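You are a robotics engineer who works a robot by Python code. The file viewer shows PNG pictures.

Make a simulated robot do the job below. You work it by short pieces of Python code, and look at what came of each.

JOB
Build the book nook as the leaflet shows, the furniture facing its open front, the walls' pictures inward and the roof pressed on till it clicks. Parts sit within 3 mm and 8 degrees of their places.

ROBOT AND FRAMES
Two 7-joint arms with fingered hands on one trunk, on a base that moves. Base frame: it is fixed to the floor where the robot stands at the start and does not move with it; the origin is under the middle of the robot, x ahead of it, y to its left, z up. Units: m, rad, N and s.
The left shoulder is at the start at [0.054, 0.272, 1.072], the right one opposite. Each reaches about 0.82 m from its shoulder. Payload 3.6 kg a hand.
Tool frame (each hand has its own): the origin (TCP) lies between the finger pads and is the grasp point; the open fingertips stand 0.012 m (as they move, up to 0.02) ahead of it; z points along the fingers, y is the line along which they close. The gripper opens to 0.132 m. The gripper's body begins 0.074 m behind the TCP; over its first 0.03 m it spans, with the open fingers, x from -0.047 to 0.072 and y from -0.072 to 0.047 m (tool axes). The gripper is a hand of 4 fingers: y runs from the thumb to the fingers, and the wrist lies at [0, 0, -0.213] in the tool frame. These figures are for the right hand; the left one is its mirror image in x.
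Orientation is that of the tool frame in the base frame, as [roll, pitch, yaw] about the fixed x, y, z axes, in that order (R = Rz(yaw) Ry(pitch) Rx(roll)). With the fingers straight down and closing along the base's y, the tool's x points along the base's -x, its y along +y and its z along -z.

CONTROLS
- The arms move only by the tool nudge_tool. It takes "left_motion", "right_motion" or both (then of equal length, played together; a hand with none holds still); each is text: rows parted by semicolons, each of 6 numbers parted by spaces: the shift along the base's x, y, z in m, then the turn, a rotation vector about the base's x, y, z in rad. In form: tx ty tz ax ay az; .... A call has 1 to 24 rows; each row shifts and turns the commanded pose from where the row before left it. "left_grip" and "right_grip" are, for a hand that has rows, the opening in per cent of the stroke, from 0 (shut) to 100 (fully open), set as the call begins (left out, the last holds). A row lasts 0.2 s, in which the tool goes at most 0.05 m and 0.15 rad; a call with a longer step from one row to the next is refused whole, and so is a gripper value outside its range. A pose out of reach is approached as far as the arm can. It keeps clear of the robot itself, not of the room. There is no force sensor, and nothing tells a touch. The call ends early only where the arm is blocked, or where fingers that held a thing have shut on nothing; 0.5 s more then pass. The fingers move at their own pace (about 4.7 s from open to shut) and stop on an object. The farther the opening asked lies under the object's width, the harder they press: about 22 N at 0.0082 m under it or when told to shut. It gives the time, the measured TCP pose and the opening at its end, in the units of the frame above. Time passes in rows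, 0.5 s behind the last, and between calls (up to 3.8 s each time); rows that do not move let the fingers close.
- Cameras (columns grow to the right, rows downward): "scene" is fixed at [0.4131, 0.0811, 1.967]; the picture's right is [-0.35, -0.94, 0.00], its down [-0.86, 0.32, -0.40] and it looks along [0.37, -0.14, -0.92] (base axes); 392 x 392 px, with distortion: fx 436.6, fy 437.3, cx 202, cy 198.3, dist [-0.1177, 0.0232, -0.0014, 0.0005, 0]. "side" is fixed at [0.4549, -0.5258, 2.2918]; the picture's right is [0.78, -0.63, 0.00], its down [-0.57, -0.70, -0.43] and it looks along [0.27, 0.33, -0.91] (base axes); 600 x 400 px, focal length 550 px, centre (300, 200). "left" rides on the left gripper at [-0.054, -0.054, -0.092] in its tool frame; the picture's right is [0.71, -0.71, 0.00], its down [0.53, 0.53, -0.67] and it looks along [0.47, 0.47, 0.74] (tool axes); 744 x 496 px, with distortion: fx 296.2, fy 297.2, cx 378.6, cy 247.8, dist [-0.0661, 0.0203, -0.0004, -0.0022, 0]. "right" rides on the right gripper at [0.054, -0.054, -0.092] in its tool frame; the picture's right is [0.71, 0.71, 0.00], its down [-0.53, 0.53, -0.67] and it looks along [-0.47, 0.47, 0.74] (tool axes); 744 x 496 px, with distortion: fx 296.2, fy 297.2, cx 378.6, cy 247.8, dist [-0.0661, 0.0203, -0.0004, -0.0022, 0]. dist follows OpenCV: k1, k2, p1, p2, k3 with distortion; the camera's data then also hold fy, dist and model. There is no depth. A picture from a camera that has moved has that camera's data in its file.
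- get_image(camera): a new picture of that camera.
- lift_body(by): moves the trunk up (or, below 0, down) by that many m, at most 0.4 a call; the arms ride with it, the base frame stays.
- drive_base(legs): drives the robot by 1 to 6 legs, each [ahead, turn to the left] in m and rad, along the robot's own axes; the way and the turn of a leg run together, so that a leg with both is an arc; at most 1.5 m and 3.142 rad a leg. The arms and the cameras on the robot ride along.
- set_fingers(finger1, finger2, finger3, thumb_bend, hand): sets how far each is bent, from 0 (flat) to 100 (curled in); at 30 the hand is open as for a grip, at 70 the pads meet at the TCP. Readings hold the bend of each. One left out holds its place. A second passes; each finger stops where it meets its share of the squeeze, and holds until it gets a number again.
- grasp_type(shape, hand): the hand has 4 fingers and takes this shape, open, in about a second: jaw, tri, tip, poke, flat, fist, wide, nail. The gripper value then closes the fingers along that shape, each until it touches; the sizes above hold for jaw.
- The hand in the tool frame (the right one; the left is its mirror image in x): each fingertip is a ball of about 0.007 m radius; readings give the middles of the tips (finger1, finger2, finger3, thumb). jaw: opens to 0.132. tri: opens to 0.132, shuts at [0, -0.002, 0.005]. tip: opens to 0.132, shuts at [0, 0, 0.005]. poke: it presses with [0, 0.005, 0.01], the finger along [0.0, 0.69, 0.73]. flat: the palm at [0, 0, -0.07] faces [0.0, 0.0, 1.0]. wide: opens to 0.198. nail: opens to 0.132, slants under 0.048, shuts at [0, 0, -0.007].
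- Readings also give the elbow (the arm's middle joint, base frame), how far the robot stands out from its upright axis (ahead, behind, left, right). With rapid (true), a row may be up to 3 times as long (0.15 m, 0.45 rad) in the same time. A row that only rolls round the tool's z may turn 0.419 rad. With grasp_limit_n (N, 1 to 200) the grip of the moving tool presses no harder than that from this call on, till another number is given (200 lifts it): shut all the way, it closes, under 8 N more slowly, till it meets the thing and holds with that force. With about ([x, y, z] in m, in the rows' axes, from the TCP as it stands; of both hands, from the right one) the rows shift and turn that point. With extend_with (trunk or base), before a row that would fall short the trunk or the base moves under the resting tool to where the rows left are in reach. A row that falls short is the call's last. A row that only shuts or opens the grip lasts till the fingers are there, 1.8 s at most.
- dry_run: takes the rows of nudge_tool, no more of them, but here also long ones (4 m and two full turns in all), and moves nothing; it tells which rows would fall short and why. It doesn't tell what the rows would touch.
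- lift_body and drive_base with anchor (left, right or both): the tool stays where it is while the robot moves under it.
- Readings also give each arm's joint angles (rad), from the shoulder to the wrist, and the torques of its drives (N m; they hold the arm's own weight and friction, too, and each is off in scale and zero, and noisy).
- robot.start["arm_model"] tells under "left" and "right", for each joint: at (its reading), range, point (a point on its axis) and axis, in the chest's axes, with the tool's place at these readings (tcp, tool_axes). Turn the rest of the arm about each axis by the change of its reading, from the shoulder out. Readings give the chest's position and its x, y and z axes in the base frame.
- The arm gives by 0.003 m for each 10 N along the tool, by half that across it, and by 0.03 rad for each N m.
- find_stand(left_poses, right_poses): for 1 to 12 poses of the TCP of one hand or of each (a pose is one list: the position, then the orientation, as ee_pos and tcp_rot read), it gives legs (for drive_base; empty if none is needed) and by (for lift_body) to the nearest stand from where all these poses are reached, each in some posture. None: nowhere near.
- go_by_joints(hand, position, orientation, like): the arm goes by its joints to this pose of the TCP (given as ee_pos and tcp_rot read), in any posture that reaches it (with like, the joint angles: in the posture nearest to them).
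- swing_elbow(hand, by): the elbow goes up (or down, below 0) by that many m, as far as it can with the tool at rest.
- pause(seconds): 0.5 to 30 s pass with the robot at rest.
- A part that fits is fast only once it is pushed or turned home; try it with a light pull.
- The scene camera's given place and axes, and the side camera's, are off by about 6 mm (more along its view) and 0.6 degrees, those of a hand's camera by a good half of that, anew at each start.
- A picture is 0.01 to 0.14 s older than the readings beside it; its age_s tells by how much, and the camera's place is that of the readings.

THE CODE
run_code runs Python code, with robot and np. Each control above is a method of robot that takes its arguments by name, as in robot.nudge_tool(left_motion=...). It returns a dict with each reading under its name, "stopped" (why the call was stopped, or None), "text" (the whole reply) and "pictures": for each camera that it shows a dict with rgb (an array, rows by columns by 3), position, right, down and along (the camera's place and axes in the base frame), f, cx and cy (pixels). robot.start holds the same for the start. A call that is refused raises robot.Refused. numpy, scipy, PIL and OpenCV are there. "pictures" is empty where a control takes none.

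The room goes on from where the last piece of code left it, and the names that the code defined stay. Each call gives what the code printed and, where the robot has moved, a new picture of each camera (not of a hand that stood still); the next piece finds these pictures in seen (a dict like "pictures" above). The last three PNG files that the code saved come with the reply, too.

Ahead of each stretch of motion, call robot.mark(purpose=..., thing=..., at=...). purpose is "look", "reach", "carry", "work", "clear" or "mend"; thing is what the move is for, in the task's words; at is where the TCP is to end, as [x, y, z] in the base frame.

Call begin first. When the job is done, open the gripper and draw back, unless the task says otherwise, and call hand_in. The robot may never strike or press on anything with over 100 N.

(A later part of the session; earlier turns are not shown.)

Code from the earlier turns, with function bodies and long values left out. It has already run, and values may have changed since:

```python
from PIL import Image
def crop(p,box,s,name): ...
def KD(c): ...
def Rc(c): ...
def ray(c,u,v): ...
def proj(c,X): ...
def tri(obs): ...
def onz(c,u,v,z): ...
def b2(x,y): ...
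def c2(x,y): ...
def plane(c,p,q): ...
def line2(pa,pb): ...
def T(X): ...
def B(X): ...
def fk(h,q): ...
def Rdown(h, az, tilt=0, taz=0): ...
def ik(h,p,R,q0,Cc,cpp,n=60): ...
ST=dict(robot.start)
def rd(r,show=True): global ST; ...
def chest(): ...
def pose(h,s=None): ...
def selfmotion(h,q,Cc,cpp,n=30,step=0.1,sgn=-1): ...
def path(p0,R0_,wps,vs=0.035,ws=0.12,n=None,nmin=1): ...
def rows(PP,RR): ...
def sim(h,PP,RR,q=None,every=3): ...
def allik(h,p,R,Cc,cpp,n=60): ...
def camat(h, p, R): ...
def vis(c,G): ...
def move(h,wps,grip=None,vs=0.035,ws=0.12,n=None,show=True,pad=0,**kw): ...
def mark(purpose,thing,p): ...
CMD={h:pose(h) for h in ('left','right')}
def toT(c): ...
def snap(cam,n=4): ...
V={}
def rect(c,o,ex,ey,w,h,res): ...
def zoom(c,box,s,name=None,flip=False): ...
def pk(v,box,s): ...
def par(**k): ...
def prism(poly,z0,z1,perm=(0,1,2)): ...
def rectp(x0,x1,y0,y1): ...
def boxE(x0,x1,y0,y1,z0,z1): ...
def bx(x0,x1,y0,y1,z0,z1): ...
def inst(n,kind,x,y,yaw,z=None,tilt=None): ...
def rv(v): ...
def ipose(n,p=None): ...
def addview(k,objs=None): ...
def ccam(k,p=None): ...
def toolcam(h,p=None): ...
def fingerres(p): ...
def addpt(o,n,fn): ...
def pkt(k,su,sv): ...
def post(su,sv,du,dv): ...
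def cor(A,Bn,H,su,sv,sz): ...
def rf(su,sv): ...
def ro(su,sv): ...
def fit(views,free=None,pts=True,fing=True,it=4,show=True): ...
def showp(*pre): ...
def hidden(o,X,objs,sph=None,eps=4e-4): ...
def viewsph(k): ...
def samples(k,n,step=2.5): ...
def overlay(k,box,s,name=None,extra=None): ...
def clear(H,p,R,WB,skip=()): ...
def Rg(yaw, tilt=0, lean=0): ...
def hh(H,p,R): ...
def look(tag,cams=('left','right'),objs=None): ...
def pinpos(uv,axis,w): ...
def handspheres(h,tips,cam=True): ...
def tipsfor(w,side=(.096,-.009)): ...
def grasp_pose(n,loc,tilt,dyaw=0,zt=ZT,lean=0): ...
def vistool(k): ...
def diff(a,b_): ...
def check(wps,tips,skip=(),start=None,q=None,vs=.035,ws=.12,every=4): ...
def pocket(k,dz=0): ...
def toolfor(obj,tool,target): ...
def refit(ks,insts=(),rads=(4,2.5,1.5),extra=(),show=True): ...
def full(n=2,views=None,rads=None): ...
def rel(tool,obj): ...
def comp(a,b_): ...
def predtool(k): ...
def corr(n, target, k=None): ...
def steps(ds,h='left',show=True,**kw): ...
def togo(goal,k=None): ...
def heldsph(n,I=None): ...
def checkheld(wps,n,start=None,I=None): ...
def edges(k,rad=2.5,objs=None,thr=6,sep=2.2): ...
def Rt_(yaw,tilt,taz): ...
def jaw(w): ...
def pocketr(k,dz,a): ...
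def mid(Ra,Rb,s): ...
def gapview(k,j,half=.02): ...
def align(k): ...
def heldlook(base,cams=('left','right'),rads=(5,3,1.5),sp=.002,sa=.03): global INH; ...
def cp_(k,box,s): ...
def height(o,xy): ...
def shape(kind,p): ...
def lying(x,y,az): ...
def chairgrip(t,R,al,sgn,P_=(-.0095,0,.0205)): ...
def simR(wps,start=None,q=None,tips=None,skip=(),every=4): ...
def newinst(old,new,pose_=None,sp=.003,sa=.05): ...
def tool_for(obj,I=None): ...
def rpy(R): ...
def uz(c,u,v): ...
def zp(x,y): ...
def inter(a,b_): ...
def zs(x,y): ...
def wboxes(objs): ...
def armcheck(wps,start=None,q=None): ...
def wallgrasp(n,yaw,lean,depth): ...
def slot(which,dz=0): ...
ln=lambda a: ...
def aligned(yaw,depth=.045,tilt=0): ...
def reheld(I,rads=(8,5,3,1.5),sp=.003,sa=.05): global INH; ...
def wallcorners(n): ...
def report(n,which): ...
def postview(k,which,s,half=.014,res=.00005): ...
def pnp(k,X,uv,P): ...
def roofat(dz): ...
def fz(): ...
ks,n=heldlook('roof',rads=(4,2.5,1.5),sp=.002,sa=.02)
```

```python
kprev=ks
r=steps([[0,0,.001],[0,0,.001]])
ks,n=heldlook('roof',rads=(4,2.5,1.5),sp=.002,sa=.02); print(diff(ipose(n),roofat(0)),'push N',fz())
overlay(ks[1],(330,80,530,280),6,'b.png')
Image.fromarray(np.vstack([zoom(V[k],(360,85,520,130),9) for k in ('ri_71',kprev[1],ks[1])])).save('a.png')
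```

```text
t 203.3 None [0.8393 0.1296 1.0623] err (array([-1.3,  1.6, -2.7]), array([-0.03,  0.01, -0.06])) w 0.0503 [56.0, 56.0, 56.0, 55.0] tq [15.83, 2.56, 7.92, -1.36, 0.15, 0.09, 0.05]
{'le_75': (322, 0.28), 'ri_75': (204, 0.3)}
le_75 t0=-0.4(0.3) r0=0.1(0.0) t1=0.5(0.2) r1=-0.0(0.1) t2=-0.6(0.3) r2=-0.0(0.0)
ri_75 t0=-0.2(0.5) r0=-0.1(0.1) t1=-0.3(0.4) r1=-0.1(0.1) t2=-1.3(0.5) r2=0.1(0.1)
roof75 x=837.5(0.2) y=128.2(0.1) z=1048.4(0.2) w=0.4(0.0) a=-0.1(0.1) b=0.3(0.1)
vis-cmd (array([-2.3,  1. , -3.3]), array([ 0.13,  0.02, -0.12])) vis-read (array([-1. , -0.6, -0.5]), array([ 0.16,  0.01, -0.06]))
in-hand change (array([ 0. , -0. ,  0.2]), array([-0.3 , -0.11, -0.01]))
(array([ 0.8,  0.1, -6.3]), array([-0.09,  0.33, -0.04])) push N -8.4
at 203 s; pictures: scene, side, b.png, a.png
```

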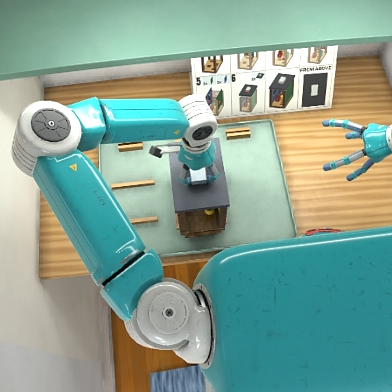

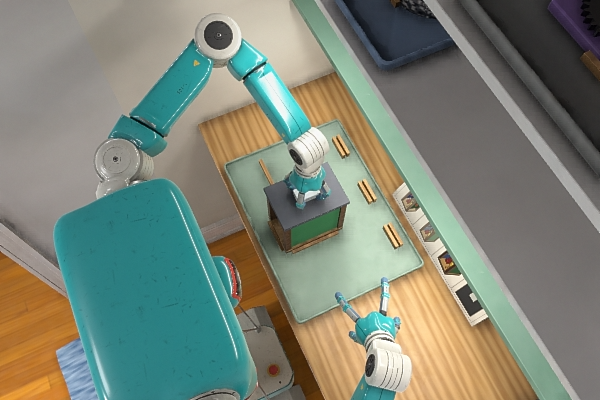

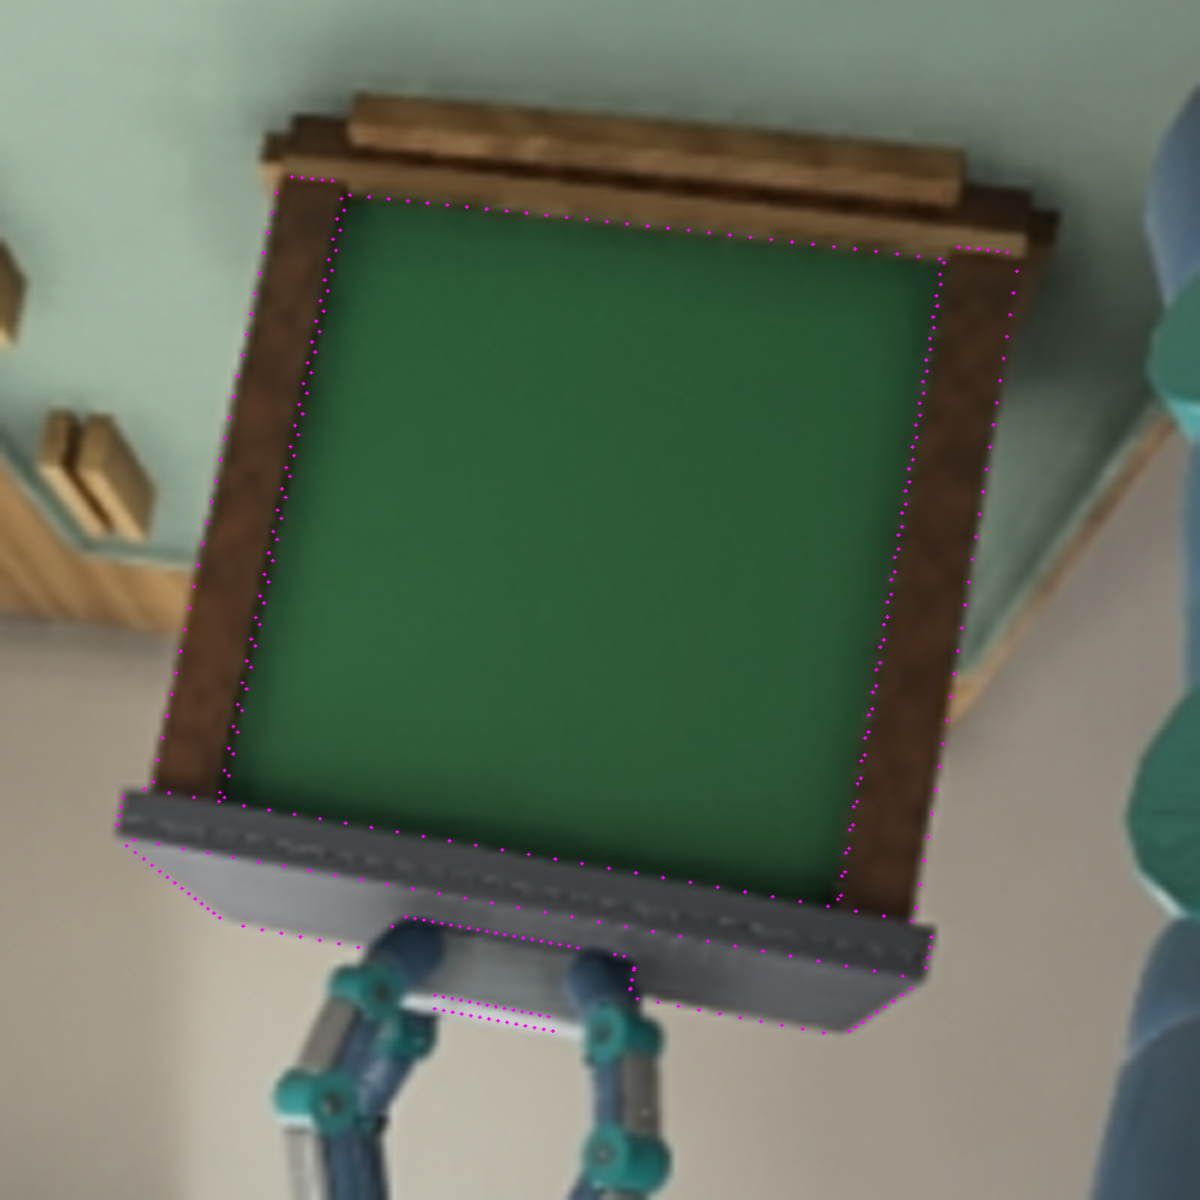

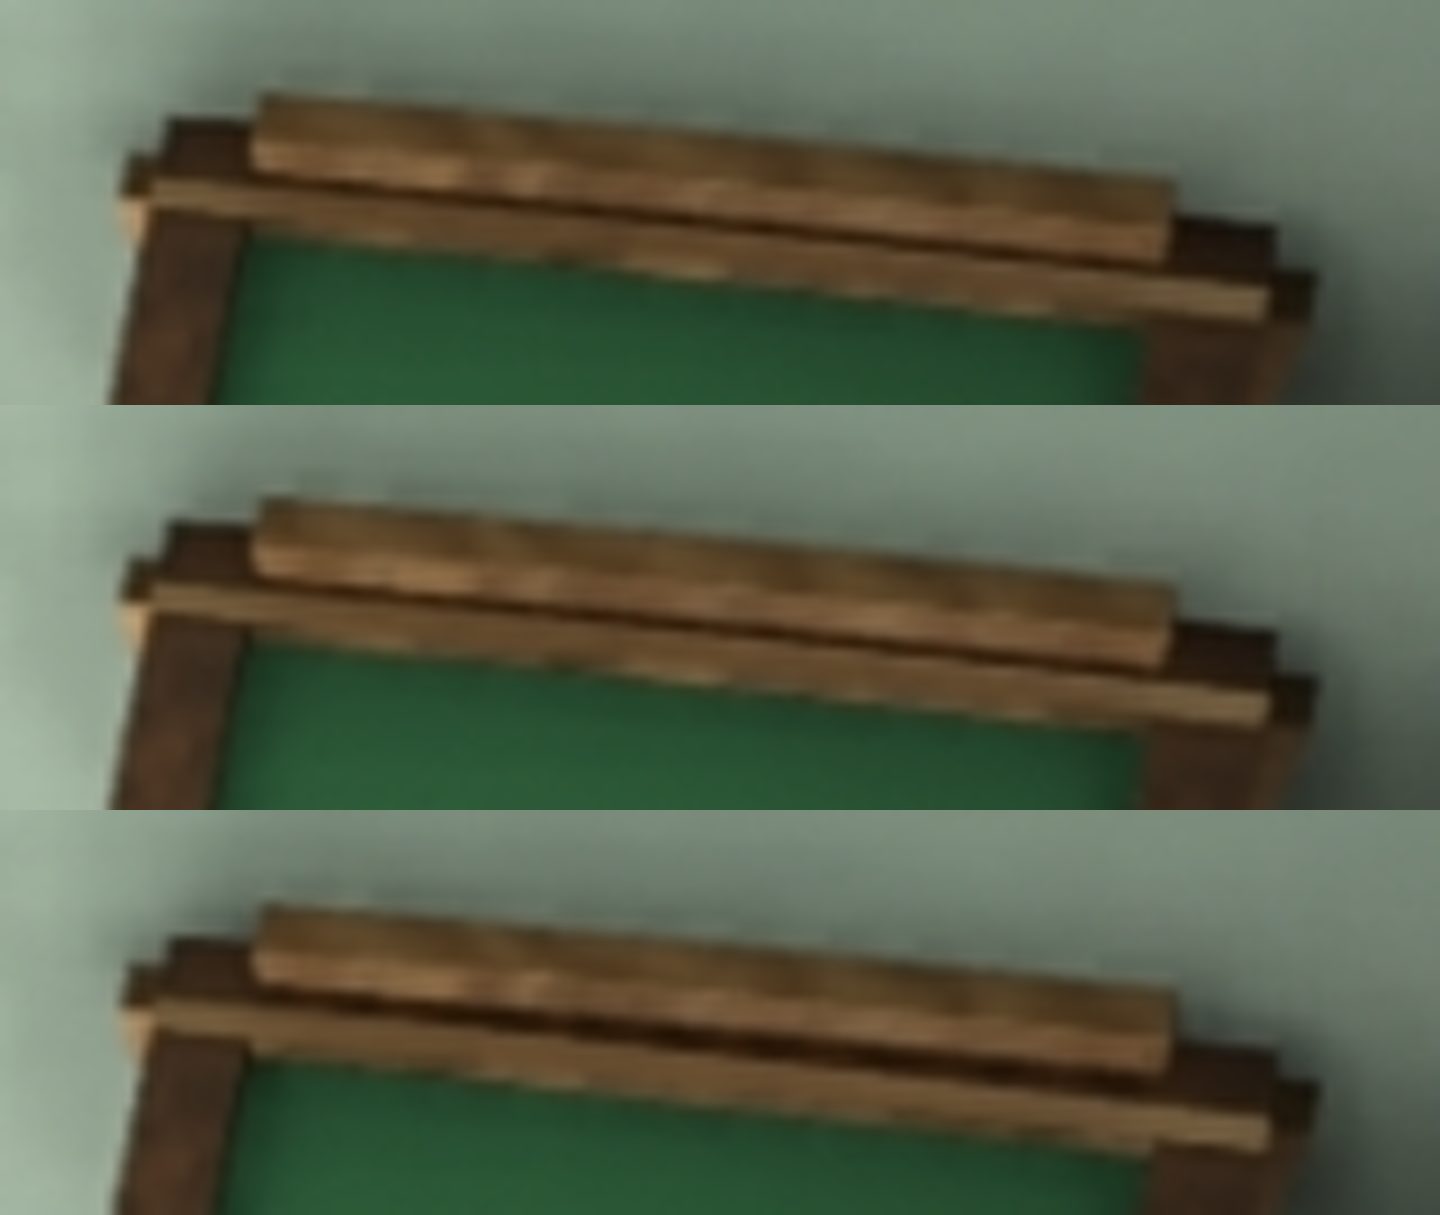

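```python
r=steps([[0,0,-.0015]]*4)
ks,n=heldlook('roof',rads=(4,2.5,1.5),sp=.002,sa=.02); print(diff(ipose(n),roofat(0)),'push N',fz())
p0,R0=CMD['left']
W=[(p0+[0,0,.03],R0),(p0+[-.02,0,.08],R0),(p0+[-.07,0,.115],R0)]
check(W,jaw(.08)); armcheck(W)
if fz()>-3:
    mark('clear','roof',W[-1][0])
    PP,RR=path(p0,R0,W,.022,.12); rw=['0 0 0 0 0 0']*4+rows(PP,RR)
    r=rd(robot.nudge_tool(left_motion=';'.join(rw),left_grip=90)); CMD['left']=(PP[-1],RR[-1])
    ks=look('end'); align(ks[0]); refit(ks,[n],(4,2.5,1.5)); print(diff(ipose(n),roofat(0)))
    zoom(snap('scene'),(150,140,250,250),9,'a.png'); zoom(snap('side'),(240,150,380,270),8,'b.png'); overlay(ks[1],(330,80,530,280),5,'c.png')
```

```text
t 204.5 None [0.8388 0.1275 1.0616] err (array([-1.8, -0.4,  2.6]), array([-0.11, -0.15, -0.01])) w 0.0503 [56.0, 56.0, 56.0, 55.0] tq [12.35, 2.91, 4.73, -1.48, -0.01, 0.4, 0.07]
{'le_76': (328, 0.23), 'ri_76': (213, 0.21)}
le_76 t0=-0.8(0.3) r0=0.1(0.0) t1=2.1(0.2) r1=0.0(0.1) t2=1.0(0.3) r2=-0.0(0.0)
ri_76 t0=0.1(0.5) r0=0.0(0.1) t1=1.0(0.4) r1=-0.0(0.1) t2=-0.3(0.5) r2=0.0(0.1)
roof76 x=836.8(0.2) y=128.0(0.1) z=1048.1(0.2) w=0.4(0.0) a=0.1(0.1) b=0.1(0.1)
vis-cmd (array([-3. ,  0.8,  2.1]), array([-0.05, -0.12, -0.09])) vis-read (array([-1.2,  1.3, -0.5]), array([ 0.06,  0.03, -0.09]))
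in-hand change (array([-0. ,  0. , -0.4]), array([ 0.35, -0.16, -0.  ]))
(array([ 0.1, -0.1, -6.6]), array([ 0.09,  0.05, -0.01])) push N 1.0
  clear [(-0.0018, 3, 0.0, 'roof76'), (0.0126, 2, 0.0, 'greenF'), (0.0131, 0, 0.0, 'blueF'), (0.0286, 3, 0.0, 'nook'), (0.033, 3, 0.0, 'pinkF')]
  elbow max [0.742 0.394 1.473] min [0.694 0.366 1.404] end [0.694 0.394 1.473] q [ 1.93  1.11 -1.7   2.23 -1.24  1.23  2.18] qmax [ 1.93  1.11 -1.7   2.23 -1.24  1.23  2.18] qmin [ 1.69  0.93 -1.82  1.96 -1.46  1.08  2.05] ikerr 0.0002
  arm [(0.0959, 8, 1.0, 'lwall'), (0.106, 7, 0.0, 'shelf'), (0.1194, 8, 0.45, 'grey')]
t 208.6 stopped None
  left [0.7667 0.1292 1.1751] y [-0.703 -0.711  0.004] z [ 0.001 -0.006 -1.   ] w 0.1168 [34.0, 34.0, 34.0, 35.0] el [0.693 0.397 1.474] q [1.93, 1.127, -1.691, 2.257, -1.241, 1.23, 2.19]
  right [ 0.8308 -0.2009  1.101 ] y [-0.693  0.633  0.345] z [ 0.252  0.661 -0.706] w 0.1313 [29.0, 30.0, 30.0, 31.0] el [ 0.594 -0.451  1.054] q [0.356, 0.419, -0.119, 2.218, -2.046, 1.689, 1.707]
{'le_end': (206, 0.47), 'ri_end': (234, 0.21)}
le_end t0=-0.5(0.4) r0=0.1(0.1) t1=2.5(0.4) r1=-0.0(0.1) t2=0.3(0.3) r2=0.1(0.1)
ri_end t0=0.1(0.5) r0=0.1(0.1) t1=0.7(0.4) r1=0.0(0.1) t2=-0.2(0.5) r2=0.0(0.1)
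roof76 x=836.8(0.3) y=127.6(0.2) z=1048.5(0.3) w=0.3(0.1) a=0.2(0.1) b=0.2(0.1)
vis-cmd (array([-3.1,  1.6,  0. ]), array([ 0.02, -0.14, -0.02])) vis-read (array([ 0.9,  0.4, -1.1]), array([ 0.13,  0.01, -0.02]))
(array([ 0.2, -0.5, -6.2]), array([ 0.25,  0.24, -0.1 ]))
at 209 s; pictures: scene, left, side, a.png, b.png, c.png
```

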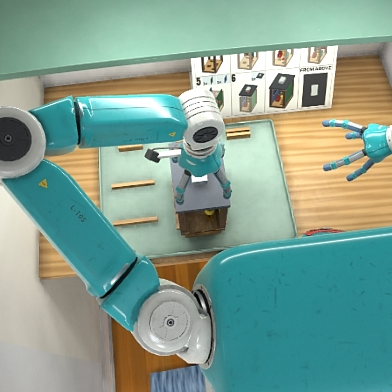

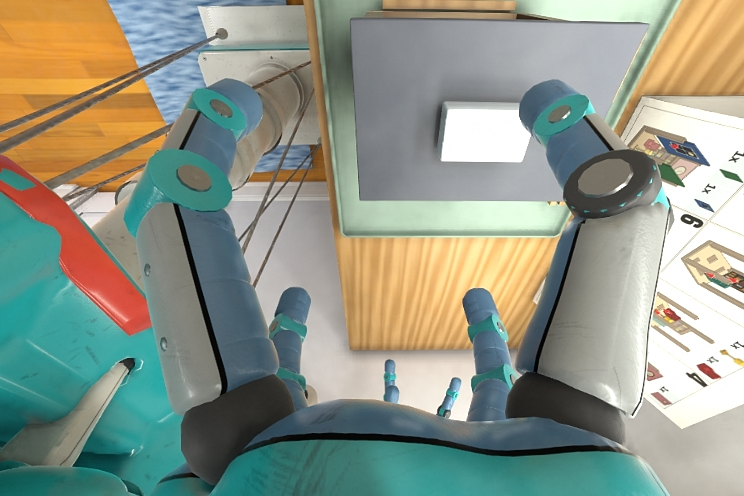

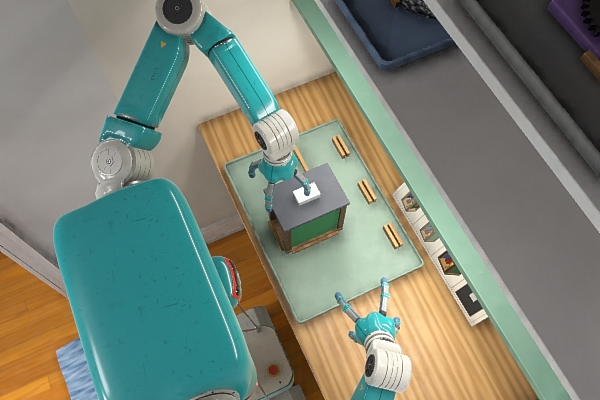

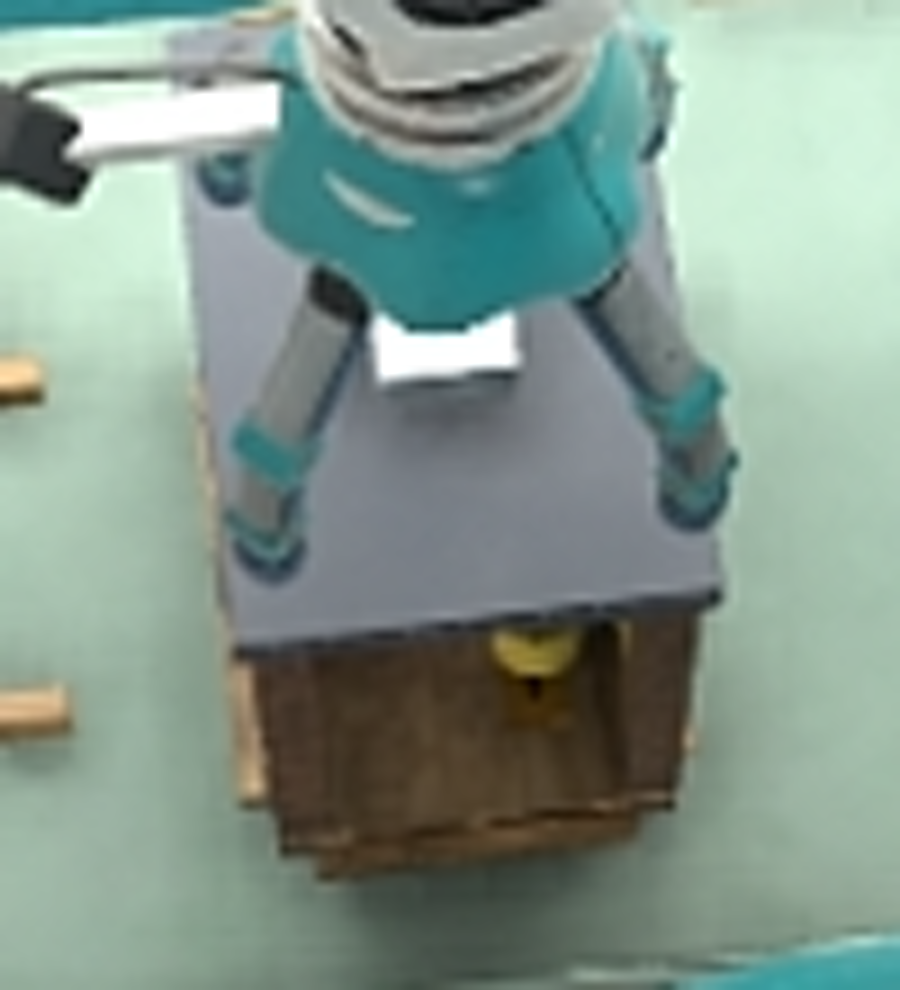

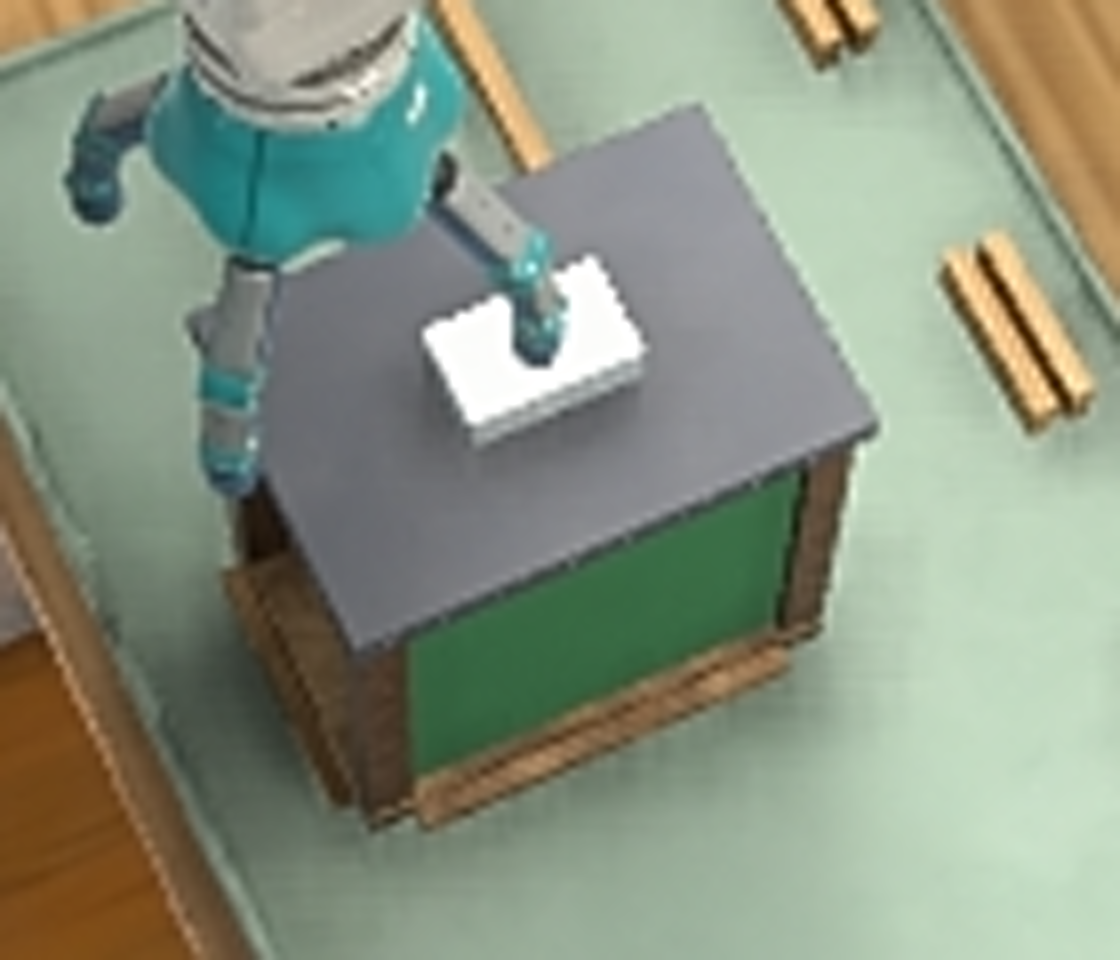

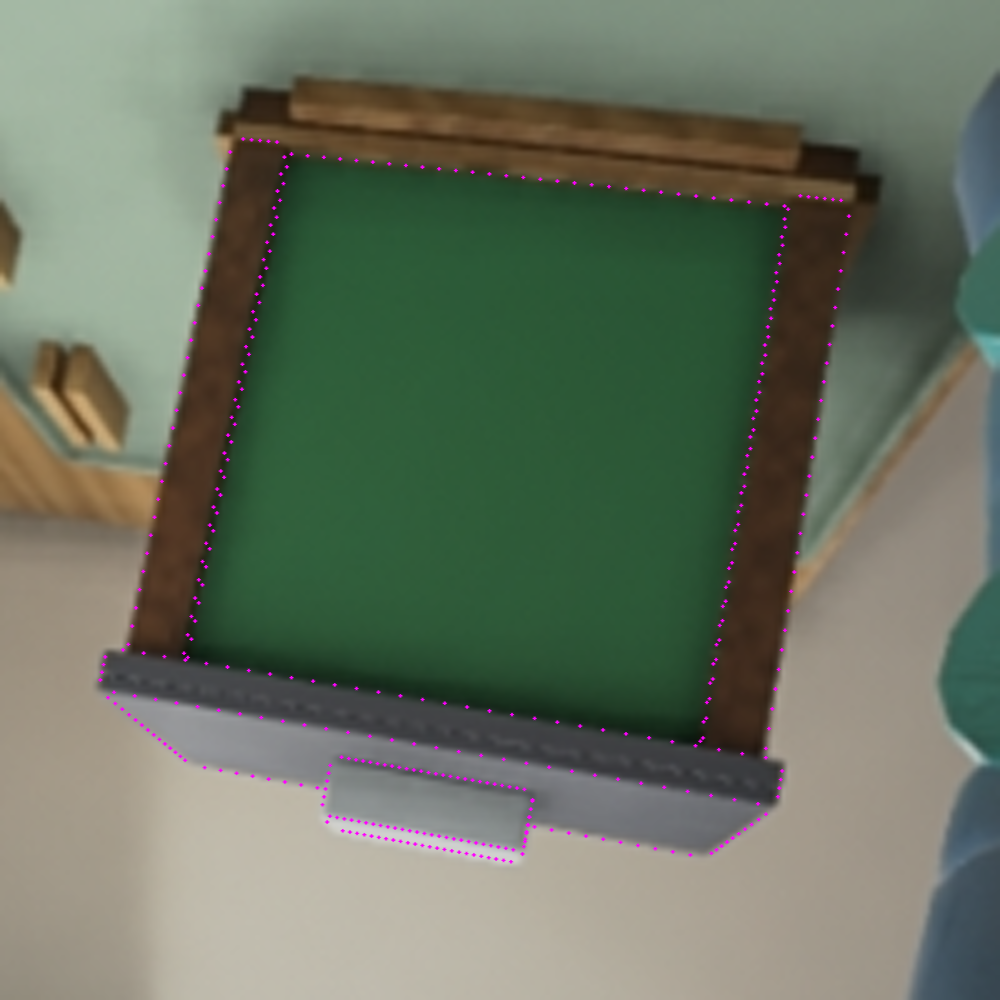

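Request:
hand_in()

```text
Handed in.
```

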